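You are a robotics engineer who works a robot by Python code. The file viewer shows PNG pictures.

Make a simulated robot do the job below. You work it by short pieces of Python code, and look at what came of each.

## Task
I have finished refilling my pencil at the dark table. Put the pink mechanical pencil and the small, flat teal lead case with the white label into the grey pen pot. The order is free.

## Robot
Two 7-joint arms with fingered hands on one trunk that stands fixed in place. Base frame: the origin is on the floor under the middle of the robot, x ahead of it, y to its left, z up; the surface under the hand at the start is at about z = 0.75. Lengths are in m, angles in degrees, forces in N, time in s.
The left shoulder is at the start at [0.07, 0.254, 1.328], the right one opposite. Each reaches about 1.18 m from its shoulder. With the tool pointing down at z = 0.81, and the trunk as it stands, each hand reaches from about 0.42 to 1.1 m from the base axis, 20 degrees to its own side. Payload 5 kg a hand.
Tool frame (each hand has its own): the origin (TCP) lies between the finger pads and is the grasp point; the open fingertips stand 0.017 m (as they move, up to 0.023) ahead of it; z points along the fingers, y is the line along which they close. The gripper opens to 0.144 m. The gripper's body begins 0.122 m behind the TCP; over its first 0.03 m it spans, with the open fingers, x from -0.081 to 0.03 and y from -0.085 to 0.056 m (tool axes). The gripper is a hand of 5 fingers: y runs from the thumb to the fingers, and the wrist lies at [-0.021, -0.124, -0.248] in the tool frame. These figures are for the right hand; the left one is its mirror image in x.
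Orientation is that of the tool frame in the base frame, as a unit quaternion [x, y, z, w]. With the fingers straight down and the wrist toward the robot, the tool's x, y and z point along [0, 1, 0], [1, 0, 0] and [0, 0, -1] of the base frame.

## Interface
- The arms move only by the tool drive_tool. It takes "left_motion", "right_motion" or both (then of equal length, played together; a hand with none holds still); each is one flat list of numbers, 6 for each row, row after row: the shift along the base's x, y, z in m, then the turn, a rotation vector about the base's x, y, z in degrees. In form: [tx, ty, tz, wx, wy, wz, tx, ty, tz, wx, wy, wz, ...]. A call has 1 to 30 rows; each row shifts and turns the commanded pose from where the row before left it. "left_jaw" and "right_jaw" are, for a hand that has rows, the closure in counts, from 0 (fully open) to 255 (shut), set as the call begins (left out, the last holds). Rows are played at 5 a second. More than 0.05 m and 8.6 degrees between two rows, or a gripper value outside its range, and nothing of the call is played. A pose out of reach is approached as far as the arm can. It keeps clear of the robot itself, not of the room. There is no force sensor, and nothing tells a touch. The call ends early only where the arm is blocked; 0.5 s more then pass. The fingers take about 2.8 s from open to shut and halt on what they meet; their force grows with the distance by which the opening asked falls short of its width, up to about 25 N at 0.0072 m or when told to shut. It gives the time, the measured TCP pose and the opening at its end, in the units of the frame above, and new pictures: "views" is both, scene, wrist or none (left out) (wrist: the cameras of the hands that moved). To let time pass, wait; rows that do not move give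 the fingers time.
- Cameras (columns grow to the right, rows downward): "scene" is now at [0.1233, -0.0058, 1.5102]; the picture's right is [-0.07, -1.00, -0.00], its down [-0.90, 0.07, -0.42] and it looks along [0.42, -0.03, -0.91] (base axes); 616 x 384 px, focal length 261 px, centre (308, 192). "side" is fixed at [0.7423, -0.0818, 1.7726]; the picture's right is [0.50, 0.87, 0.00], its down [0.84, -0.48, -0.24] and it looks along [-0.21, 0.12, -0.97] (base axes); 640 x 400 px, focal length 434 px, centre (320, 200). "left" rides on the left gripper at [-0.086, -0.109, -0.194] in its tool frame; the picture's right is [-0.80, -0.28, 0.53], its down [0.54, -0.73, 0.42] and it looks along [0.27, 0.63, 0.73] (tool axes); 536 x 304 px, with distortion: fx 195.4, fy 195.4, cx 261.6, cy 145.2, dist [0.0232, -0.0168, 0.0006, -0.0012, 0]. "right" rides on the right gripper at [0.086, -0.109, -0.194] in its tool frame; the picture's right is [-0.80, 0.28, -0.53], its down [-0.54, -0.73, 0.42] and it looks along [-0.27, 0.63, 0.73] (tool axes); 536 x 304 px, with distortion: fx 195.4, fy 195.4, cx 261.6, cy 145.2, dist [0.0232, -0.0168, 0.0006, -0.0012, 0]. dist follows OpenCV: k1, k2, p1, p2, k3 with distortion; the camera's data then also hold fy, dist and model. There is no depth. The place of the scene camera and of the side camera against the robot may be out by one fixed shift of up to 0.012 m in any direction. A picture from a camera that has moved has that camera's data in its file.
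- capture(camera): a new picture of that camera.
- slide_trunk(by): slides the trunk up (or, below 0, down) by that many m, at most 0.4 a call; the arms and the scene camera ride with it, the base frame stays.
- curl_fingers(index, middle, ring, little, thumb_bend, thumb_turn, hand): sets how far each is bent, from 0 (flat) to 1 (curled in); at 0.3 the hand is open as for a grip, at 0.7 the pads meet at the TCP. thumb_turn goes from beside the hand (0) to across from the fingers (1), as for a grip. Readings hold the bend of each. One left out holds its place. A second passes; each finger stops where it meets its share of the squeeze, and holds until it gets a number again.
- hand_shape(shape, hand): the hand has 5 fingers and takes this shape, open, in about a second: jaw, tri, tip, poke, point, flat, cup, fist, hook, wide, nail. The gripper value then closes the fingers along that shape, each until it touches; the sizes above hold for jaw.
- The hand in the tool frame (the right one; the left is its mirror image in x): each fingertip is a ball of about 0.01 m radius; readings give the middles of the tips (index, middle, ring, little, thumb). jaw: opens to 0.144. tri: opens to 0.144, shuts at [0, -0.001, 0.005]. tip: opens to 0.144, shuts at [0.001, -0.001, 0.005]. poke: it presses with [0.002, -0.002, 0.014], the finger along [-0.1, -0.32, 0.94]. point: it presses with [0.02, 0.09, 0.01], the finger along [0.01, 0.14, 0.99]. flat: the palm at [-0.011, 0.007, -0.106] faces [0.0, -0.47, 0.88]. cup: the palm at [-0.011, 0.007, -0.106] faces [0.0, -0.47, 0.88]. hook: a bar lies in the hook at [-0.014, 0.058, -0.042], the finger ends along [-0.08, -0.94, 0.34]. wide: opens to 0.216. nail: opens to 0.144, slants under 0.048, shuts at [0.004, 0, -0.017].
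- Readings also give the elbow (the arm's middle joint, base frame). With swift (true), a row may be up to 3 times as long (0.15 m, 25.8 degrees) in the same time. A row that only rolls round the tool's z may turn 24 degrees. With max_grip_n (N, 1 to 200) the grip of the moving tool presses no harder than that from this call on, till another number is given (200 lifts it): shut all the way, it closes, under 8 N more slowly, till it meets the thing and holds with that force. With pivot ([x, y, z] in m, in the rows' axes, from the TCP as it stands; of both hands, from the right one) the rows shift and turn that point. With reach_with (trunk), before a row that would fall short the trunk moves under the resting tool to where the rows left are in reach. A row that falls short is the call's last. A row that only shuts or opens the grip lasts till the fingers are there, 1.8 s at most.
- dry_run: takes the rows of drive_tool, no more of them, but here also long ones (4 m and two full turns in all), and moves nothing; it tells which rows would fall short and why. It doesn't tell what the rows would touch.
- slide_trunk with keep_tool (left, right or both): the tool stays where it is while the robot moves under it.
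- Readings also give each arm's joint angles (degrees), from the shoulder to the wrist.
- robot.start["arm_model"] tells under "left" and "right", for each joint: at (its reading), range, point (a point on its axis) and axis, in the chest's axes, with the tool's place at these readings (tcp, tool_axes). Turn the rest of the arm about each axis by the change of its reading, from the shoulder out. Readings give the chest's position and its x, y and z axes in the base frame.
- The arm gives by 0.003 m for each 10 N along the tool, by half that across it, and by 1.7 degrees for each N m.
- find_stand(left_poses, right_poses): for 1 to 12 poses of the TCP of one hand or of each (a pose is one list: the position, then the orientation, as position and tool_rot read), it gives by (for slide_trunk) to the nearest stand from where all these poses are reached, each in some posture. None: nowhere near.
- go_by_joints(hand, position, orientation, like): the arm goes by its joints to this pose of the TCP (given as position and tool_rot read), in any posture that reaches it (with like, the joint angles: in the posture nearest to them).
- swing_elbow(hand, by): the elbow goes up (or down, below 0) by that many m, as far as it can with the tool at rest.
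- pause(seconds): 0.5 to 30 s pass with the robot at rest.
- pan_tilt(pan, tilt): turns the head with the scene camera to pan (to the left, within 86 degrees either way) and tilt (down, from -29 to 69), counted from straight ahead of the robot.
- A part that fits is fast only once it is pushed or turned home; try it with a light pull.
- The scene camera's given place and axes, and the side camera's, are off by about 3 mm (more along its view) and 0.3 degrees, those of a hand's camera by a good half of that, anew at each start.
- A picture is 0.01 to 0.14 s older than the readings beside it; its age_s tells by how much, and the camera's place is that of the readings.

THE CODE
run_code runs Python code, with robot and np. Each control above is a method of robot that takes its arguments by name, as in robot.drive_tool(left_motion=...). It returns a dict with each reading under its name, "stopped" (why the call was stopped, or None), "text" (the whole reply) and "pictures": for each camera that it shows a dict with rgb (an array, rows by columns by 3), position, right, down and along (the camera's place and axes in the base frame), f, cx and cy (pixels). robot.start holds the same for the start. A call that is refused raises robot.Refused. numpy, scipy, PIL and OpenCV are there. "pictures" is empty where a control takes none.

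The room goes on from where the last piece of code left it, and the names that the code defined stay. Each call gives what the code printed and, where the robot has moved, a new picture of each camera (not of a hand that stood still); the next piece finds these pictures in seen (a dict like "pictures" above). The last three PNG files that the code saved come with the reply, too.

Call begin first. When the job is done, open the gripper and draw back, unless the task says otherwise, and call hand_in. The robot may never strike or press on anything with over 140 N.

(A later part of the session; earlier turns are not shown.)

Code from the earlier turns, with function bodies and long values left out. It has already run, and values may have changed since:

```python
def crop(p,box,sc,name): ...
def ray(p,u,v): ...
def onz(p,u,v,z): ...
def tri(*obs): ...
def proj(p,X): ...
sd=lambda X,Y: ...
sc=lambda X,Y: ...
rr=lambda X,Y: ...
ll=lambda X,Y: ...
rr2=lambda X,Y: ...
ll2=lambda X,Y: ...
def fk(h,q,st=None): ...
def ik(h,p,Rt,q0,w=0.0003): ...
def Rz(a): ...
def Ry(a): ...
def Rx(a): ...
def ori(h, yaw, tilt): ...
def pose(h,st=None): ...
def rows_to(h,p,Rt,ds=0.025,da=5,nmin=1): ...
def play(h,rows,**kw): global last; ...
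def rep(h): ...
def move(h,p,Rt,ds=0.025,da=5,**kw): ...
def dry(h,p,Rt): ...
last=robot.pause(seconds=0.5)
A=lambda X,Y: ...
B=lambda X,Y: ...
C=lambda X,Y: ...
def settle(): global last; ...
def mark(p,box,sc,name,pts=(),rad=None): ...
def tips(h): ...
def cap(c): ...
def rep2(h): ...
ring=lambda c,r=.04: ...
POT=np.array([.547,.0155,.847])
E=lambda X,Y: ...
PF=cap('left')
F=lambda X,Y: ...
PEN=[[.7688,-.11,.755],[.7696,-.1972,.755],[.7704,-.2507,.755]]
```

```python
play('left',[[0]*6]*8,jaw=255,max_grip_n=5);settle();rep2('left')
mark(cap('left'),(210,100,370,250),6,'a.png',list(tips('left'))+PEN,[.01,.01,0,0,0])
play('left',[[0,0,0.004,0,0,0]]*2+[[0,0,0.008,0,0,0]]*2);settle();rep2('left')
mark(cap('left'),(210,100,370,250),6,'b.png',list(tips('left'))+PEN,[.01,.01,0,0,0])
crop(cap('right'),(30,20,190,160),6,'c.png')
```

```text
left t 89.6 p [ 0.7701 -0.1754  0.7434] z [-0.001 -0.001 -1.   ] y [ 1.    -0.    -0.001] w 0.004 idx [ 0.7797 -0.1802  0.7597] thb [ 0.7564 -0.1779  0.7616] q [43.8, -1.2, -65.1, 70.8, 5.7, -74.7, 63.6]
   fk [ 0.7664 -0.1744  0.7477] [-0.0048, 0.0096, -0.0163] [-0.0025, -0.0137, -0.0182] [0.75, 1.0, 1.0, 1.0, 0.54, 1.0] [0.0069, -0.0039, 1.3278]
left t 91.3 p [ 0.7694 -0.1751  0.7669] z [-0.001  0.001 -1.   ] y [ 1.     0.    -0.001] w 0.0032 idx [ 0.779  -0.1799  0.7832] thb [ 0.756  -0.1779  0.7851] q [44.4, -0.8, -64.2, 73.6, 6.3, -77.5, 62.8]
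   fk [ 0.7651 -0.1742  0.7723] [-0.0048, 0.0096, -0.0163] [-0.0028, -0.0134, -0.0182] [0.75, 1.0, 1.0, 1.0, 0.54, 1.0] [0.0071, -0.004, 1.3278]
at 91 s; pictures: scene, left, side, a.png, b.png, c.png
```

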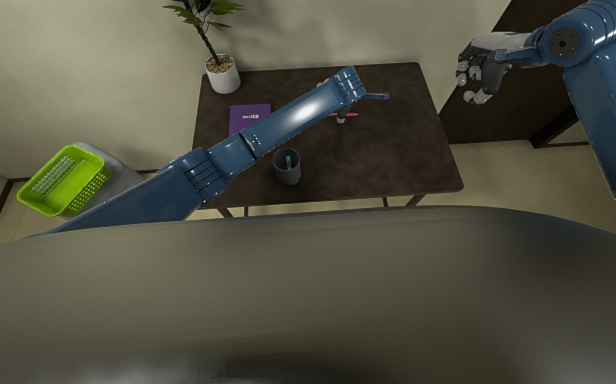

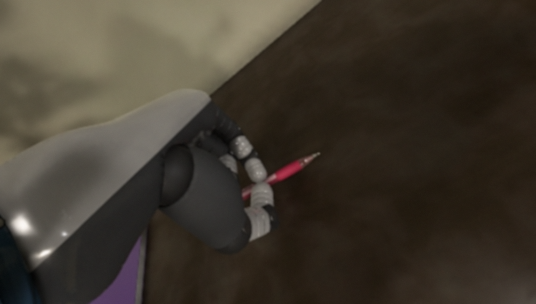

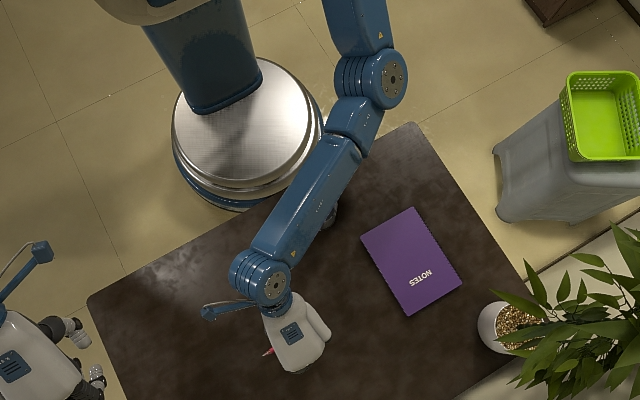

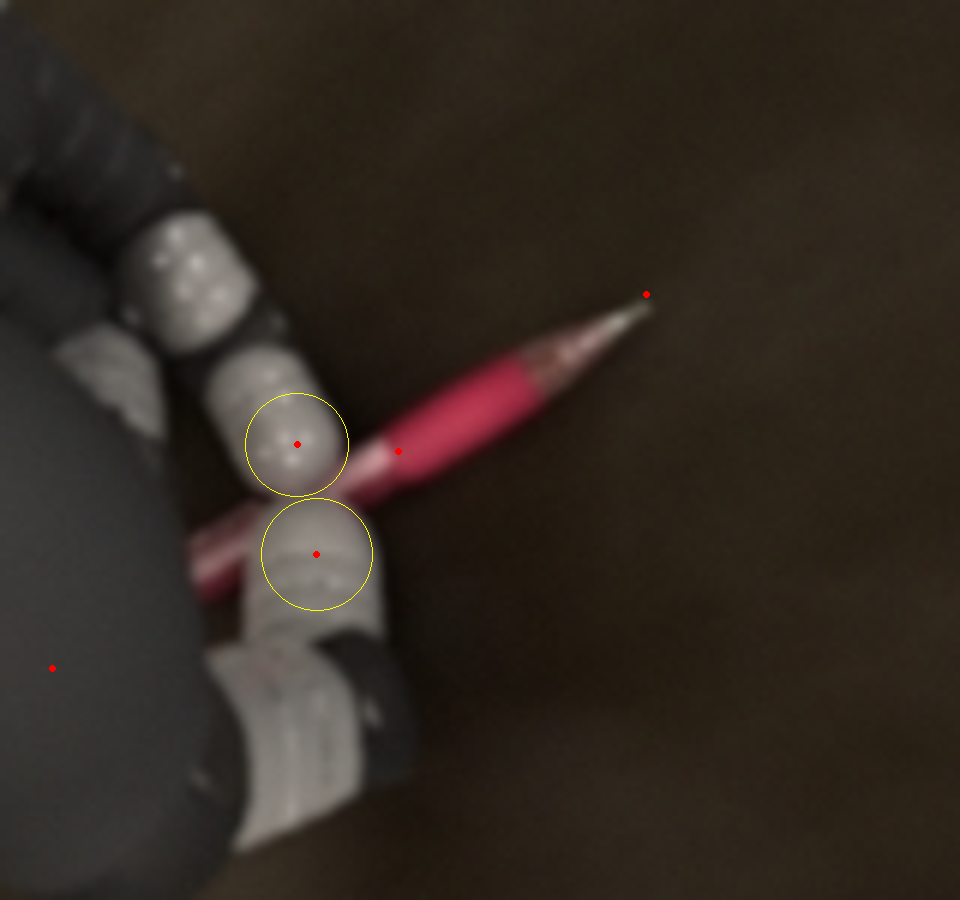

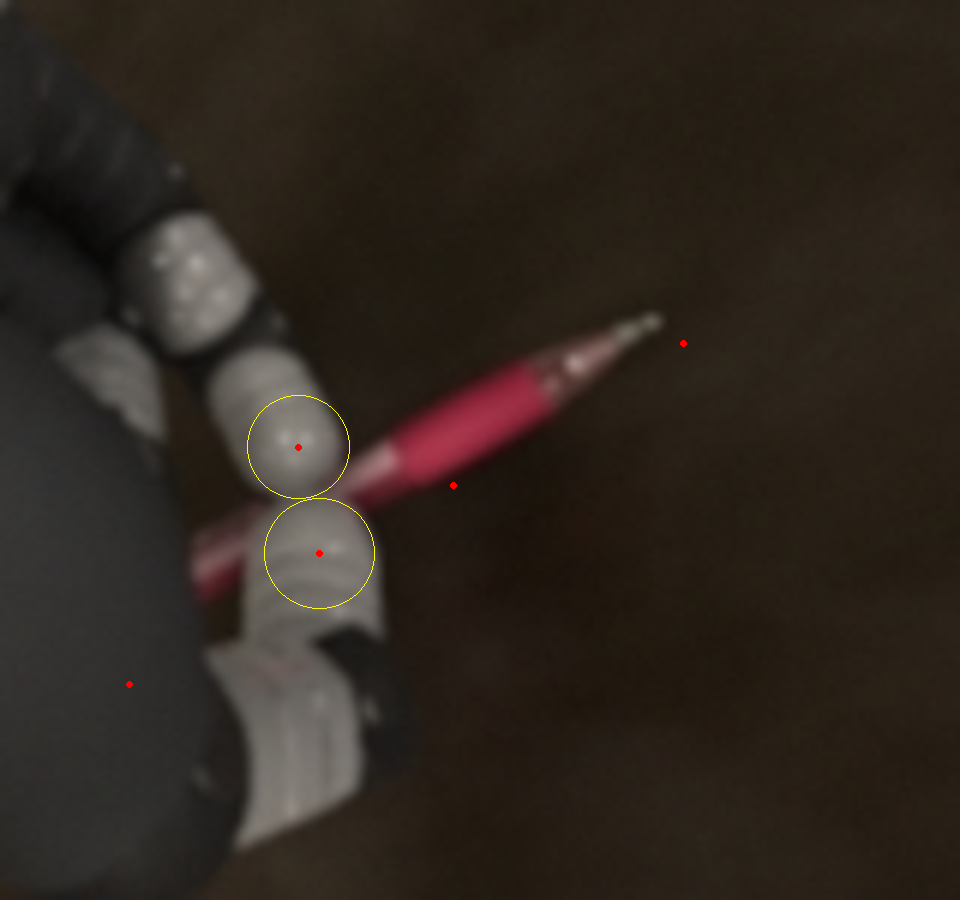

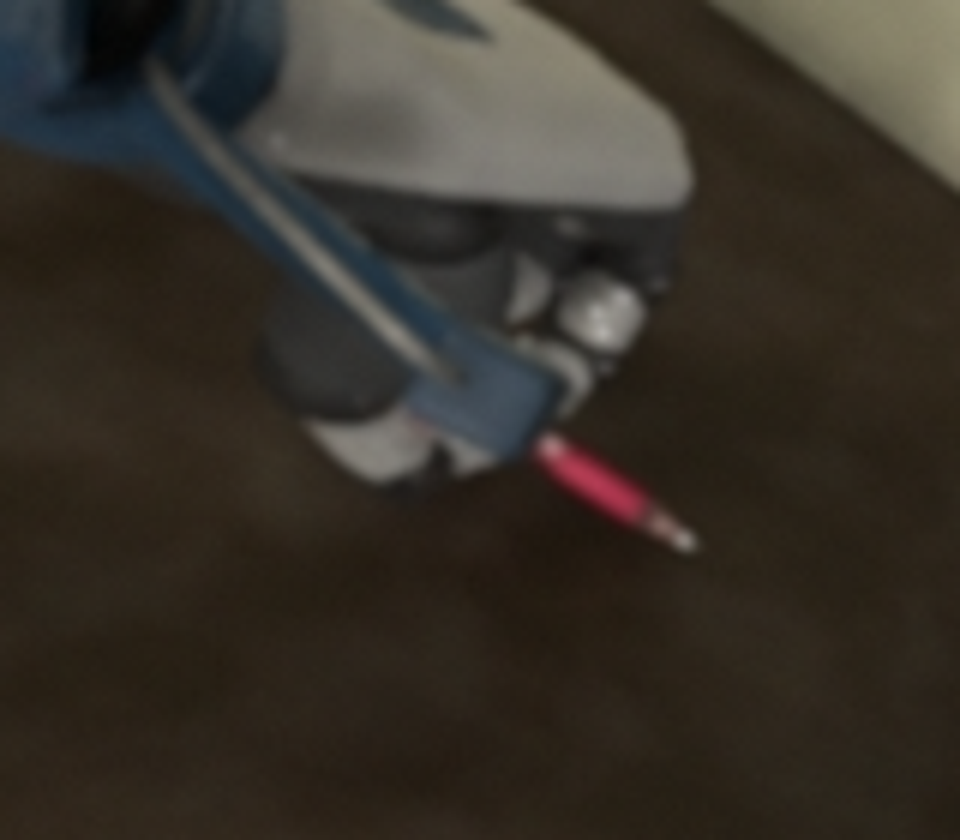

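```python
play('left',[[0,0,0.008,0,0,0]]*4)
move('left',[.75,-.15,.93],ori('left',-10,10),ds=0.012,da=2.5)
dry('left',[.68,-.05,.98],ori('left',-50,45))
move('left',[.68,-.05,.98],ori('left',-50,45),ds=0.012,da=2.5);settle();rep('left')
dry('left',[.566,.016,.97],ori('left',-85,72))
mark(cap('left'),(210,100,370,250),5,'a.png')
```

```text
left t 95.4 p [ 0.7493 -0.1494  0.9301] z [ 0.037  0.179 -0.983] y [ 0.985 -0.174  0.005] w 0.0029 idx [ 0.7573 -0.1586  0.9453] thb [ 0.735  -0.153   0.9474] q [54.3, 2.0, -64.5, 88.5, 14.0, -95.3, 50.2]
every row is in reach
left fingertips at the last pose, as now bent (base frame): [[0.676, -0.068, 0.987], [0.641, -0.079, 1.046], [0.647, -0.07, 1.07], [0.65, -0.064, 1.086], [0.661, -0.05, 0.99]]
left t 100.2 p [ 0.6809 -0.0511  0.9805] z [ 0.538  0.452 -0.712] y [ 0.646 -0.763  0.004] w 0.0029 idx [ 0.6757 -0.068   0.9888] thb [ 0.6609 -0.0504  0.9914] q [61.8, 19.1, -82.5, 117.1, 9.4, -92.9, 22.0]
left t 100.8 p [ 0.6808 -0.0504  0.9803] z [ 0.539  0.457 -0.707] y [ 0.645 -0.764 -0.002] w 0.0029 idx [ 0.6756 -0.0674  0.9884] thb [ 0.6608 -0.0497  0.9912] q [62.5, 19.1, -83.2, 117.0, 9.8, -93.2, 22.3]
every row is in reach
left fingertips at the last pose, as now bent (base frame): [[0.55, 0.004, 0.97], [0.493, 0.013, 1.007], [0.491, 0.016, 1.033], [0.489, 0.018, 1.05], [0.547, 0.027, 0.973]]
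at 101 s; pictures: scene, left, side, a.png
```

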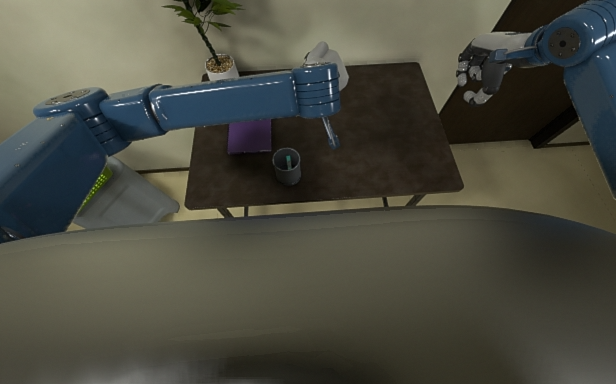

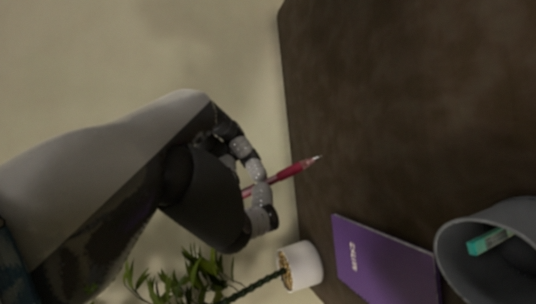

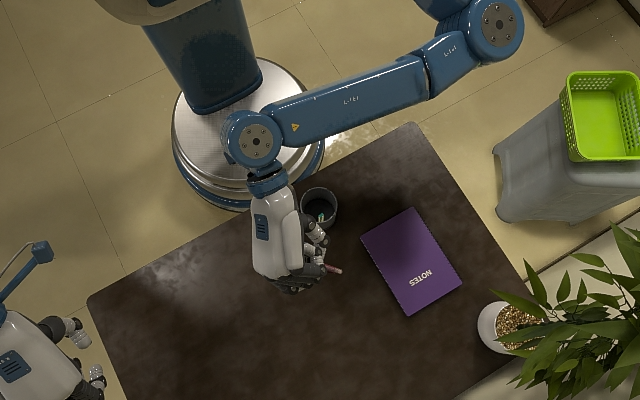

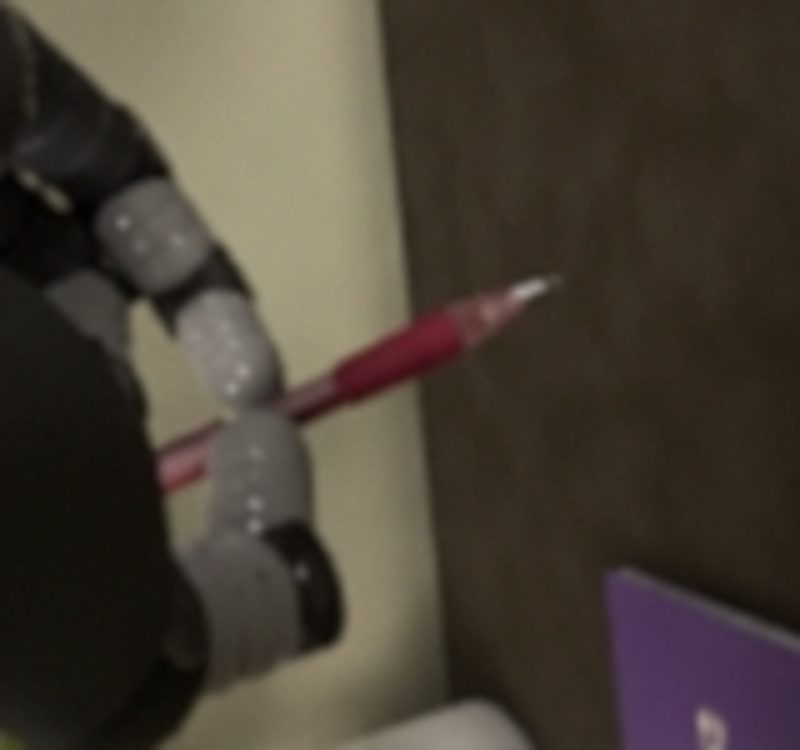

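```python
move('left',[.566,.018,.955],ori('left',-85,70),ds=0.012,da=2.5);settle();rep('left')
pl=cap('left');pr=cap('right');ps=cap('side')
mark(pl,(210,80,430,260),5,'a.png',ring(POT))
crop(ps,(270,140,370,250),9,'b.png')
```

```text
left t 104.9 p [0.5659 0.0179 0.9548] z [ 0.935  0.079 -0.347] y [ 0.085 -0.996  0.003] w 0.0029 idx [0.5498 0.0069 0.956 ] thb [0.5468 0.0297 0.9584] q [59.8, 42.7, -106.6, 137.7, -28.3, -66.2, 12.8]
left t 105.5 p [0.5656 0.0178 0.9547] z [ 0.934  0.079 -0.35 ] y [ 0.085 -0.996  0.003] w 0.0029 idx [0.5495 0.0068 0.9559] thb [0.5465 0.0296 0.9584] q [59.7, 42.7, -106.6, 137.8, -28.2, -66.4, 12.8]
at 105 s; pictures: scene, left, side, a.png, b.png
```

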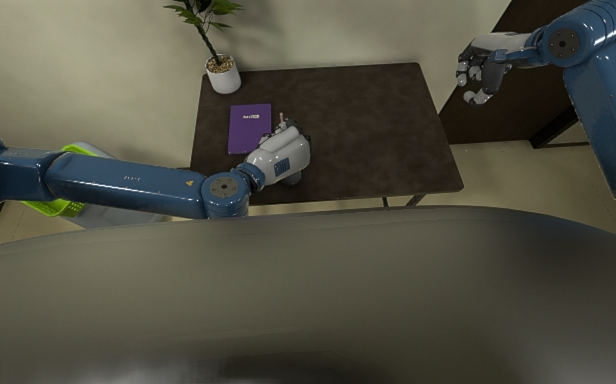

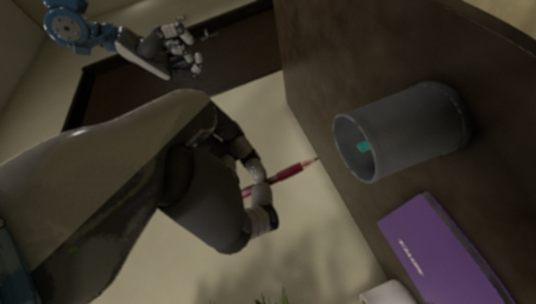

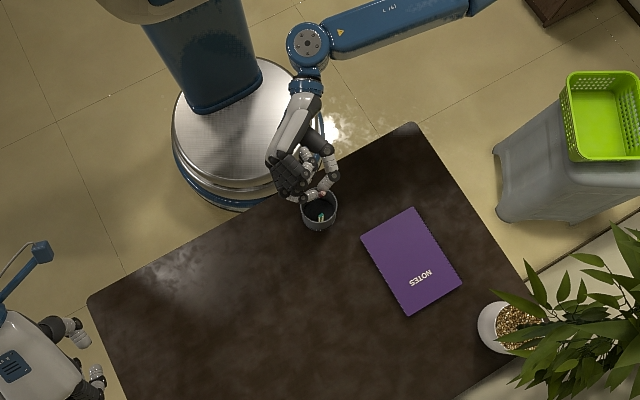

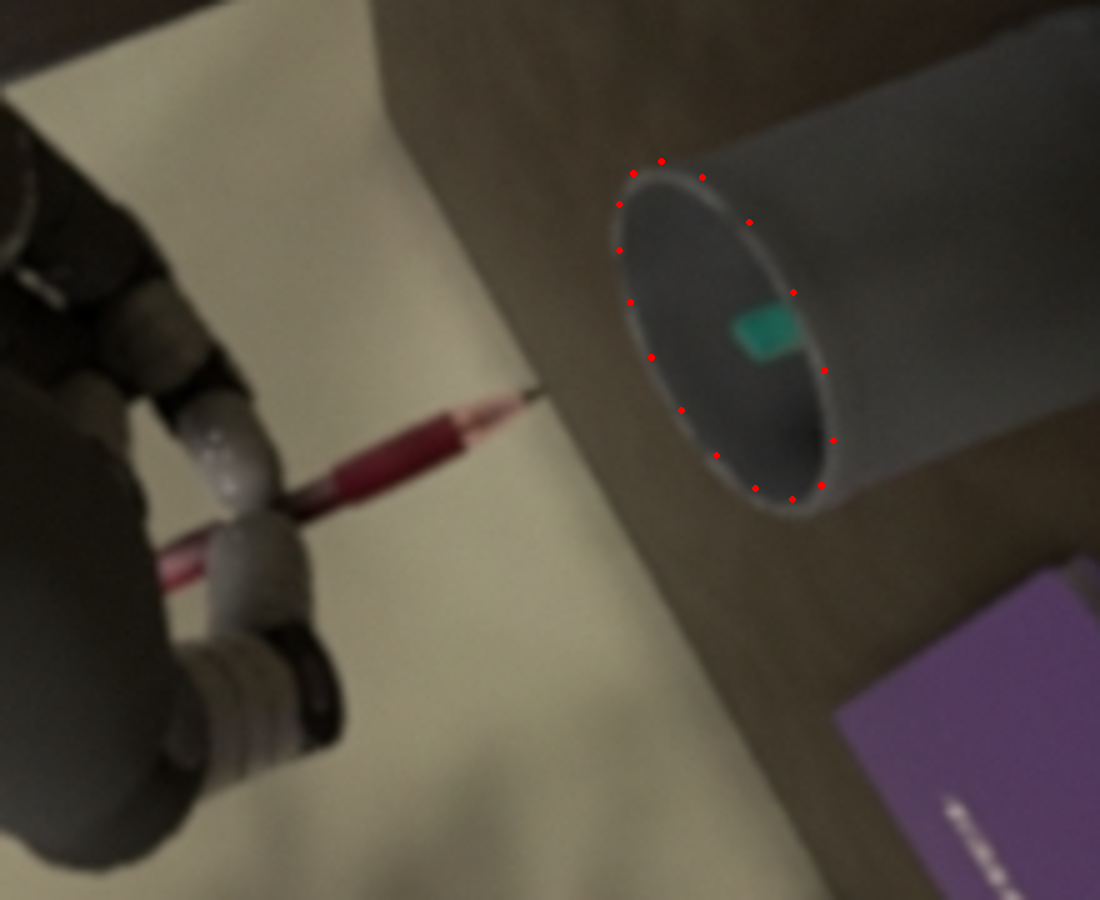

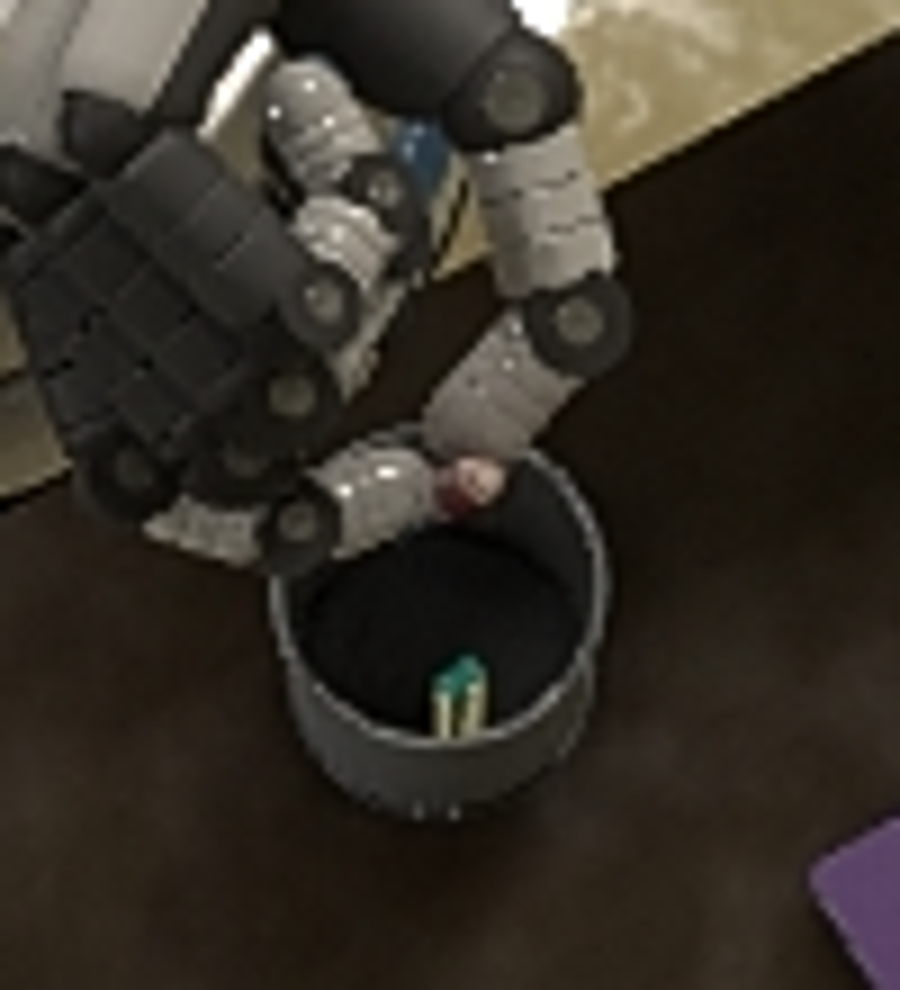

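```python
move('left',[.566,.015,.90],ori('left',-85,70),ds=0.008);settle();rep('left')
mark(cap('left'),(210,80,430,260),4,'a.png',ring(POT))
move('left',[.566,.015,.872],ori('left',-85,70),ds=0.006);settle();rep('left')
mark(cap('left'),(180,80,400,280),5,'b.png',ring(POT))
```

```text
left t 107.2 p [0.5669 0.0146 0.8984] z [ 0.937  0.082 -0.34 ] y [ 0.088 -0.996  0.003] w 0.0029 idx [0.5509 0.0035 0.8995] thb [0.5477 0.0264 0.9019] q [55.2, 41.6, -108.1, 131.7, -35.3, -63.7, 16.2]
left t 107.8 p [0.5673 0.0145 0.8988] z [ 0.936  0.082 -0.342] y [ 0.088 -0.996  0.003] w 0.0029 idx [0.5513 0.0034 0.8999] thb [0.5481 0.0263 0.9023] q [55.3, 41.6, -108.1, 131.7, -35.2, -63.6, 16.2]
left t 109.2 p [0.5636 0.015  0.8734] z [ 0.937  0.085 -0.34 ] y [ 0.088 -0.996 -0.007] w 0.0029 idx [0.5475 0.0039 0.8744] thb [0.5444 0.0267 0.877 ] q [53.7, 40.8, -109.2, 129.1, -37.9, -63.2, 17.6]
left t 109.8 p [0.5637 0.0151 0.8735] z [ 0.937  0.085 -0.34 ] y [ 0.088 -0.996 -0.007] w 0.0029 idx [0.5476 0.004  0.8745] thb [0.5445 0.0268 0.8771] q [53.8, 40.8, -109.2, 129.1, -37.8, -63.2, 17.6]
at 110 s; pictures: scene, left, side, a.png, b.png
```

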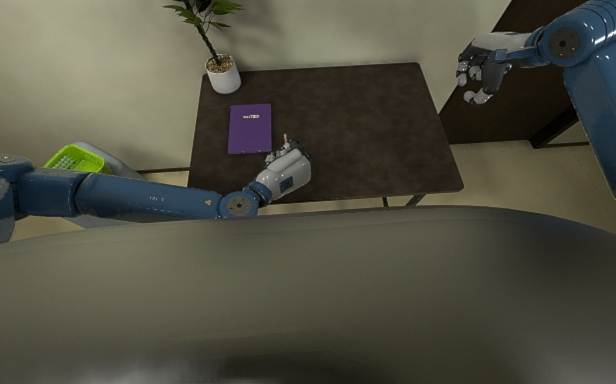

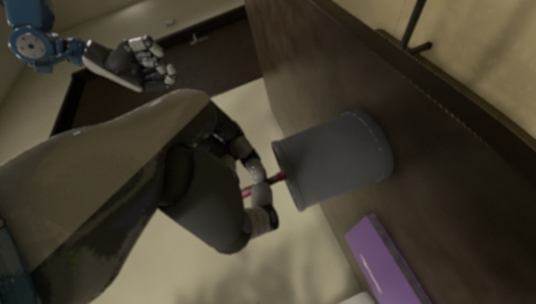

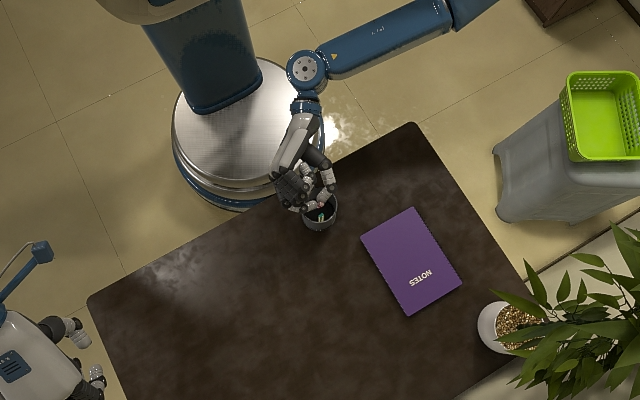

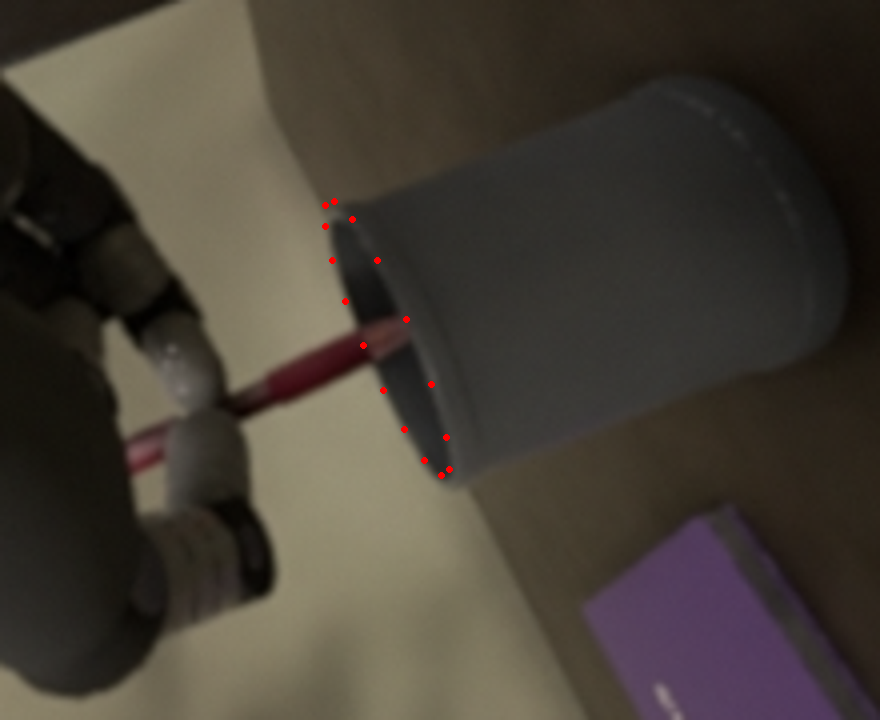

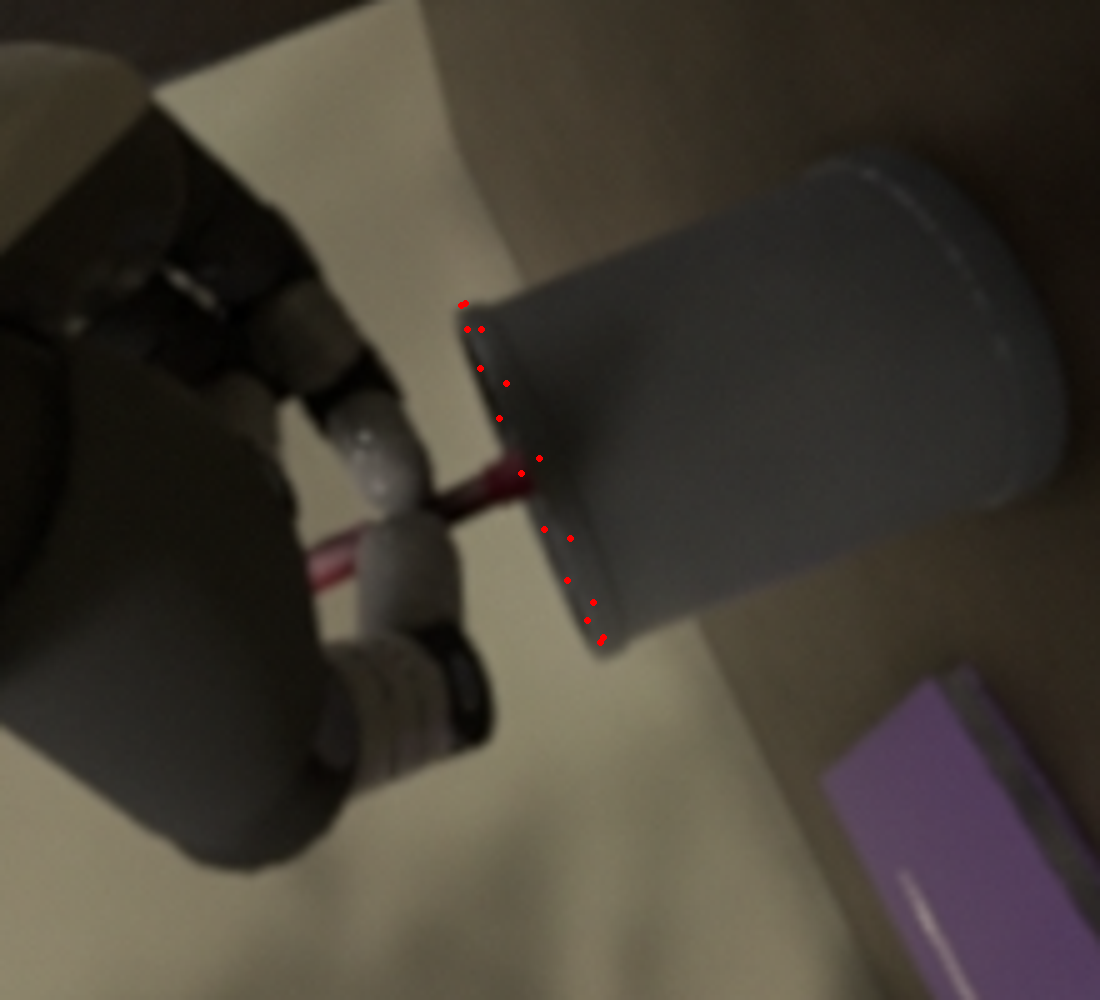

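```python
play('left',[[0,0,-0.005,0,0,0]]*2);settle();rep('left')
mark(cap('left'),(180,80,400,280),4,'a.png')
play('left',[[0]*6]*6,jaw=200);settle();rep('left')
mark(cap('left'),(180,80,400,280),4,'b.png')
crop(cap('side'),(270,140,370,250),8,'c.png')
```

```text
left t 111.2 p [0.5646 0.0145 0.8637] z [ 0.937  0.083 -0.34 ] y [ 0.087 -0.996 -0.005] w 0.0029 idx [0.5485 0.0035 0.8647] thb [0.5454 0.0263 0.8673] q [52.9, 40.8, -109.2, 128.1, -38.9, -62.7, 18.2]
left t 114.4 p [0.5646 0.0145 0.8637] z [ 0.937  0.083 -0.34 ] y [ 0.087 -0.996 -0.005] w 0.0313 idx [ 0.5502 -0.0126  0.866 ] thb [0.5444 0.0402 0.8671] q [52.9, 40.8, -109.2, 128.1, -38.9, -62.7, 18.2]
at 114 s; pictures: scene, left, side, a.png, b.png, c.png
```

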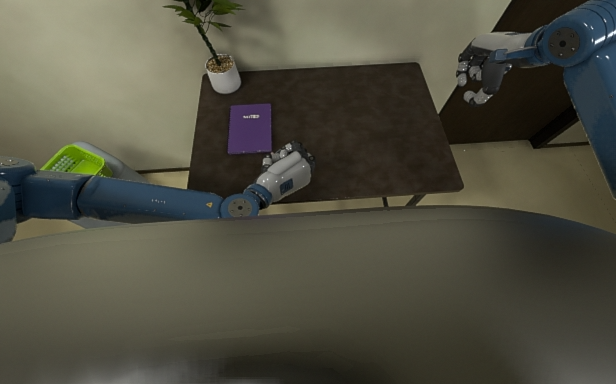

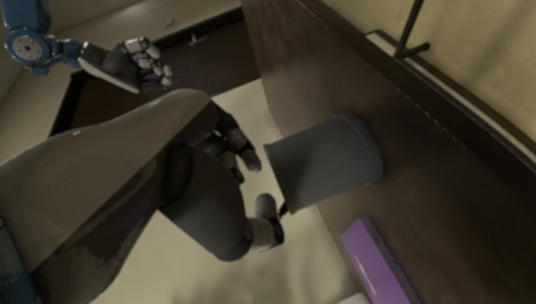

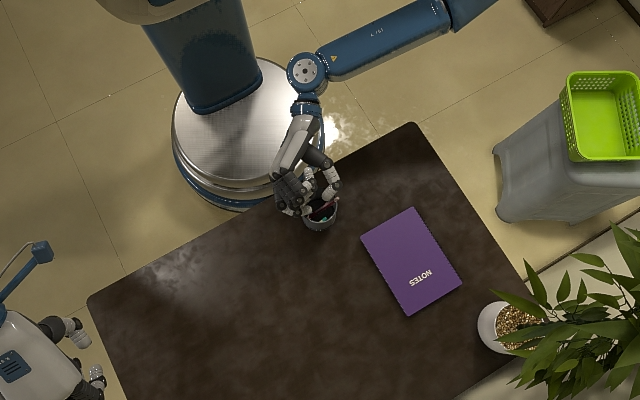

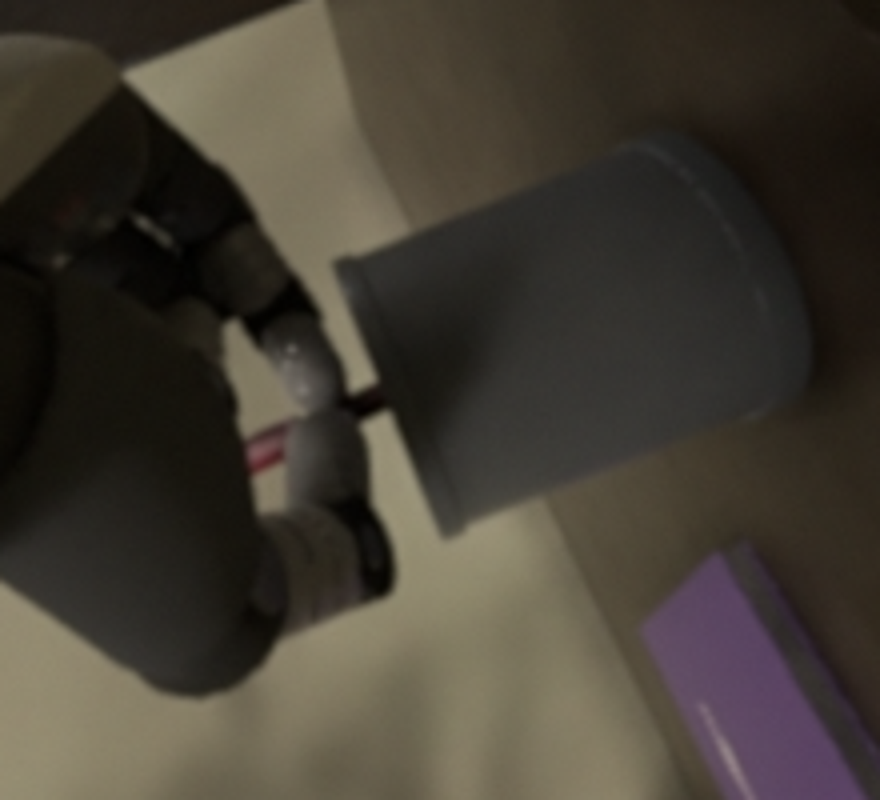

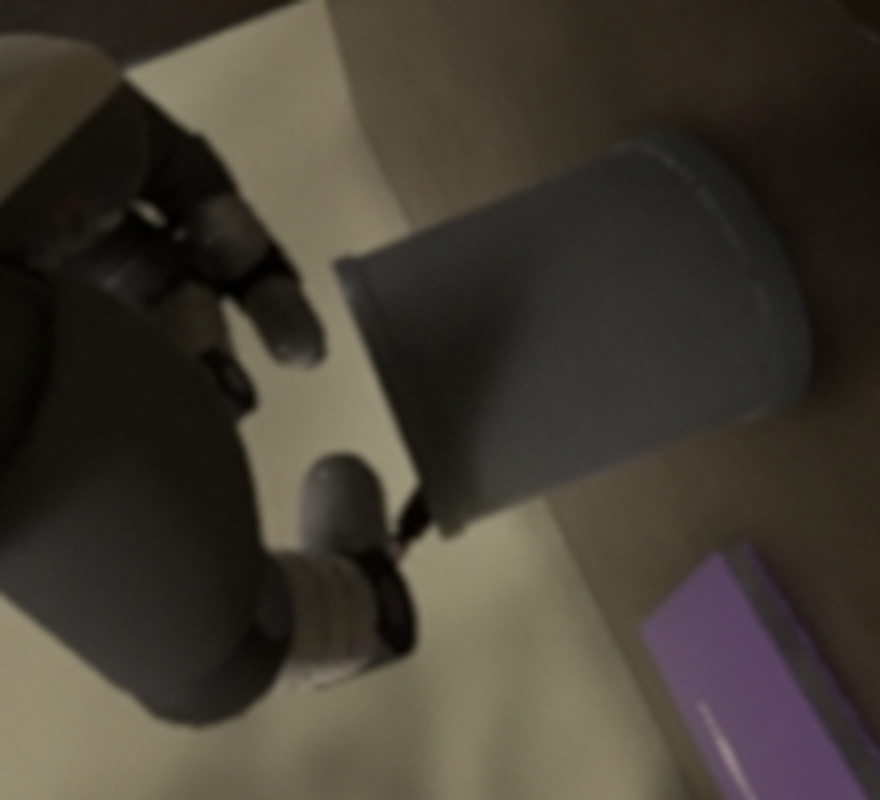

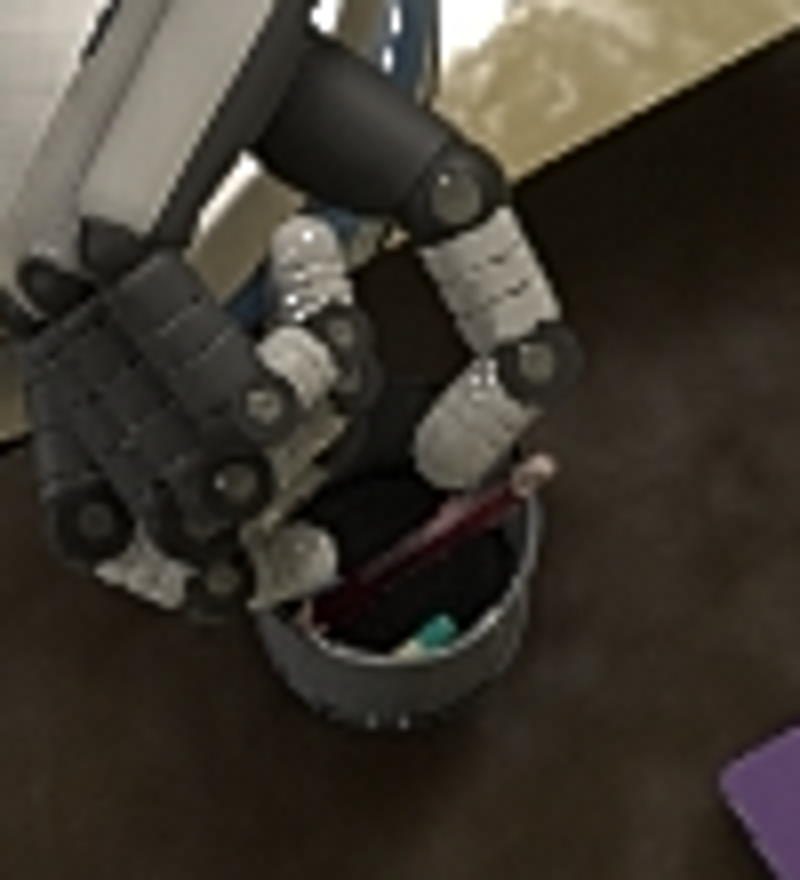

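```python
play('left',[[-0.003,0,0.005,0,0,0]]*4+[[0,0,0.012,0,0,0]]*6);rep('left')
move('left',[.62,.12,1.02],ori('left',-60,35),ds=0.02,da=4)
move('left',[.60,.16,1.02],ori('left',-10,0),ds=0.02,da=4)
last=robot.drive_tool(left_motion=[0]*6*8,right_motion=[0]*6*8,left_jaw=0,right_jaw=0)
last=robot.pause(seconds=2);rep('left');rep('right')
crop(cap('side'),(270,160,370,260),8,'a.png')
crop(cap('scene'),(247,120,327,200),10,'b.png')
mark(cap('left'),(336,104,536,304),4,'c.png')
```

```text
left t 116.8 p [0.5522 0.0146 0.9567] z [ 0.936  0.083 -0.341] y [ 0.087 -0.996 -0.005] w 0.0313 idx [ 0.5378 -0.0125  0.959 ] thb [0.532  0.0403 0.9601] q [58.6, 42.2, -106.8, 138.9, -29.0, -68.1, 11.4]
left t 120.2 p [0.6196 0.1195 1.0175] z [ 0.499  0.288 -0.817] y [ 0.5   -0.866  0.001] w 0.0313 idx [0.6218 0.0911 1.029 ] thb [0.5948 0.1368 1.0304] q [73.9, 50.8, -87.7, 137.2, 29.3, -70.6, 22.1]
left t 123.9 p [0.6017 0.1617 1.0228] z [ 0.  0. -1.] y [ 0.984 -0.178  0.   ] w 0.0313 idx [0.6264 0.1538 1.0393] thb [0.5742 0.1636 1.0407] q [68.3, 54.5, -73.9, 134.4, 45.5, -82.7, 67.3]
left t 132.9 p [0.6018 0.1618 1.0228] z [ 0.  0. -1.] y [ 0.984 -0.176  0.   ] w 0.1368 idx [0.6815 0.1466 1.019 ] thb [0.5197 0.1764 1.0195] q [68.3, 54.5, -73.9, 134.4, 45.5, -82.7, 67.3]
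right t 132.9 p [ 0.6198 -0.4599  0.9992] z [ 0.007 -0.001 -1.   ] y [1.    0.001 0.007] w 0.1315 idx [ 0.7003 -0.4603  0.996 ] thb [ 0.5363 -0.4597  0.9961] q [5.5, 54.9, 4.9, 124.6, 47.6, -83.7, 25.1]
at 133 s; pictures: scene, right, left, side, a.png, b.png, c.png
```

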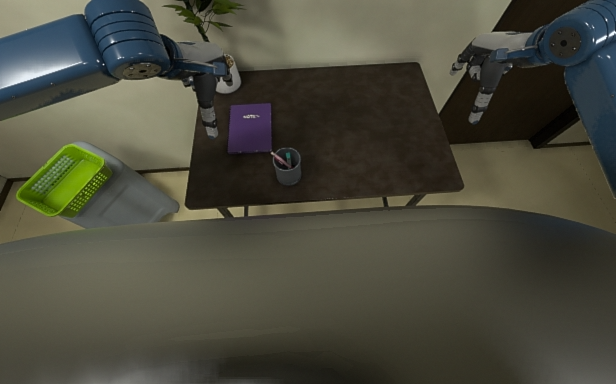

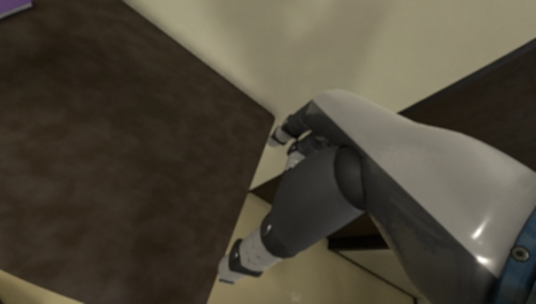

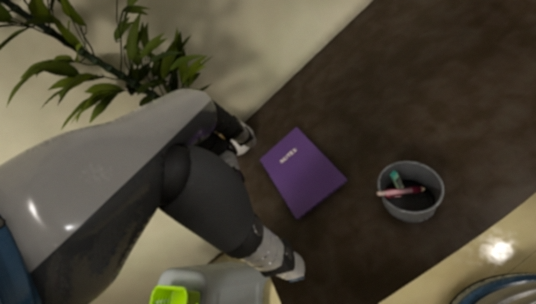

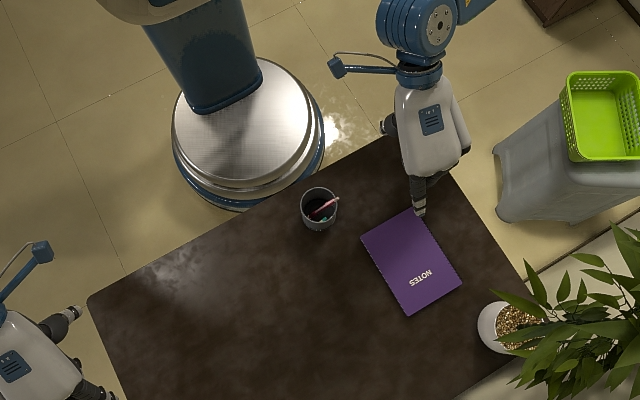

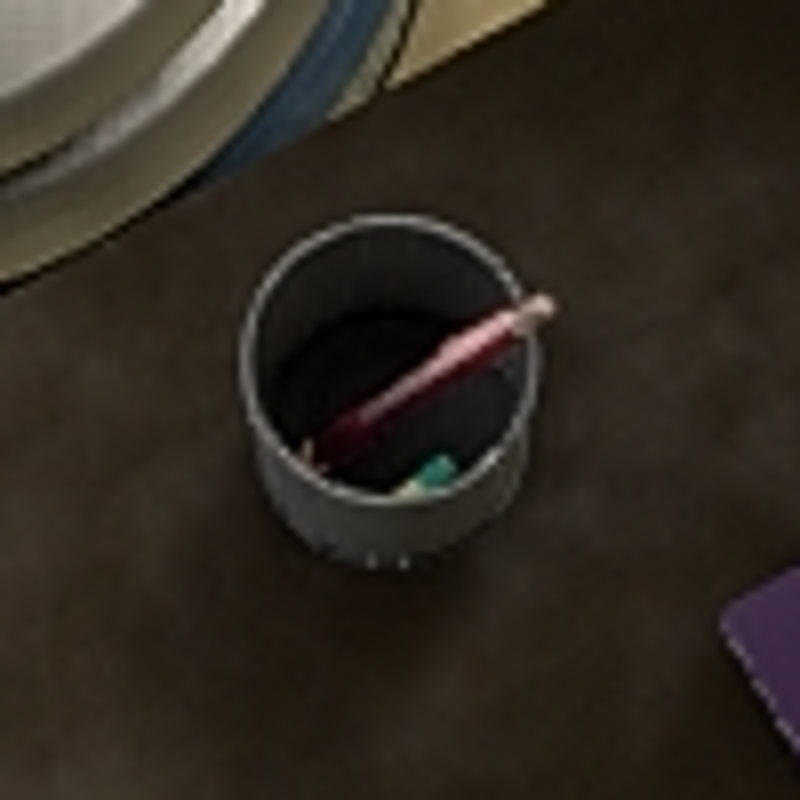

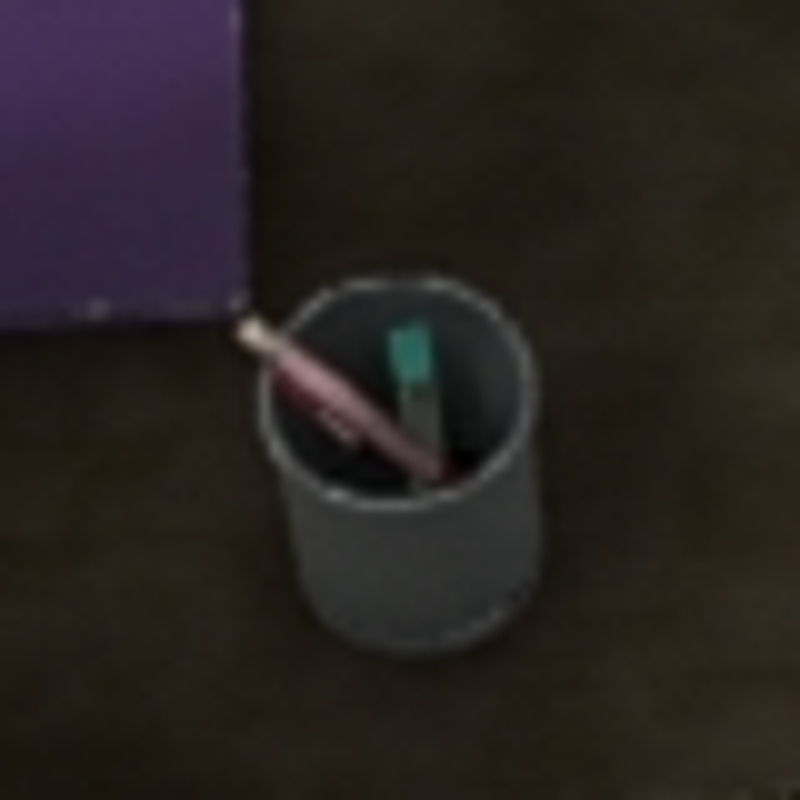

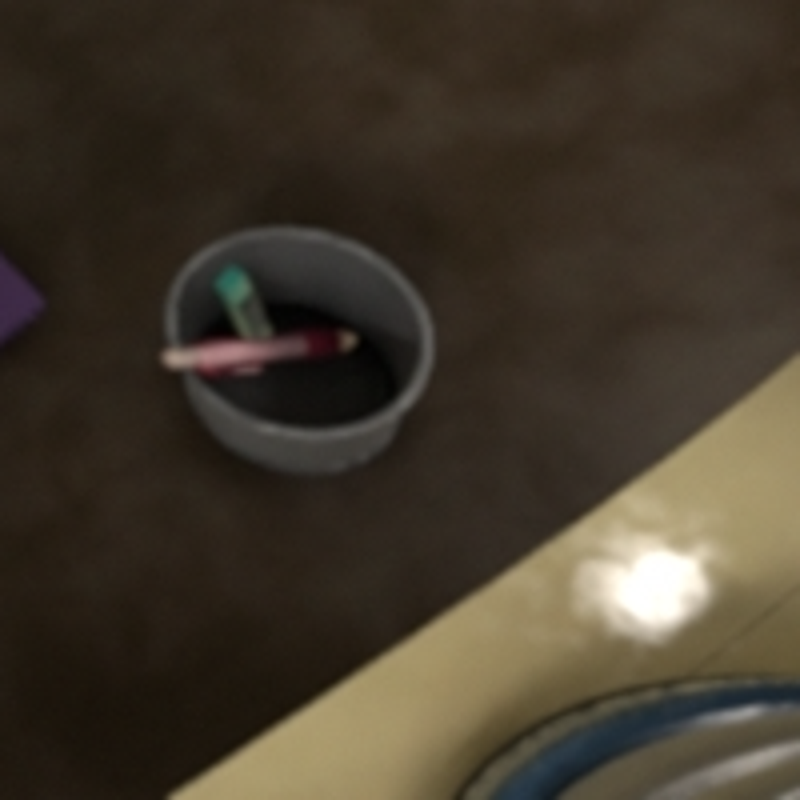

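Request:
hand_in()

```text
Handed in.
```

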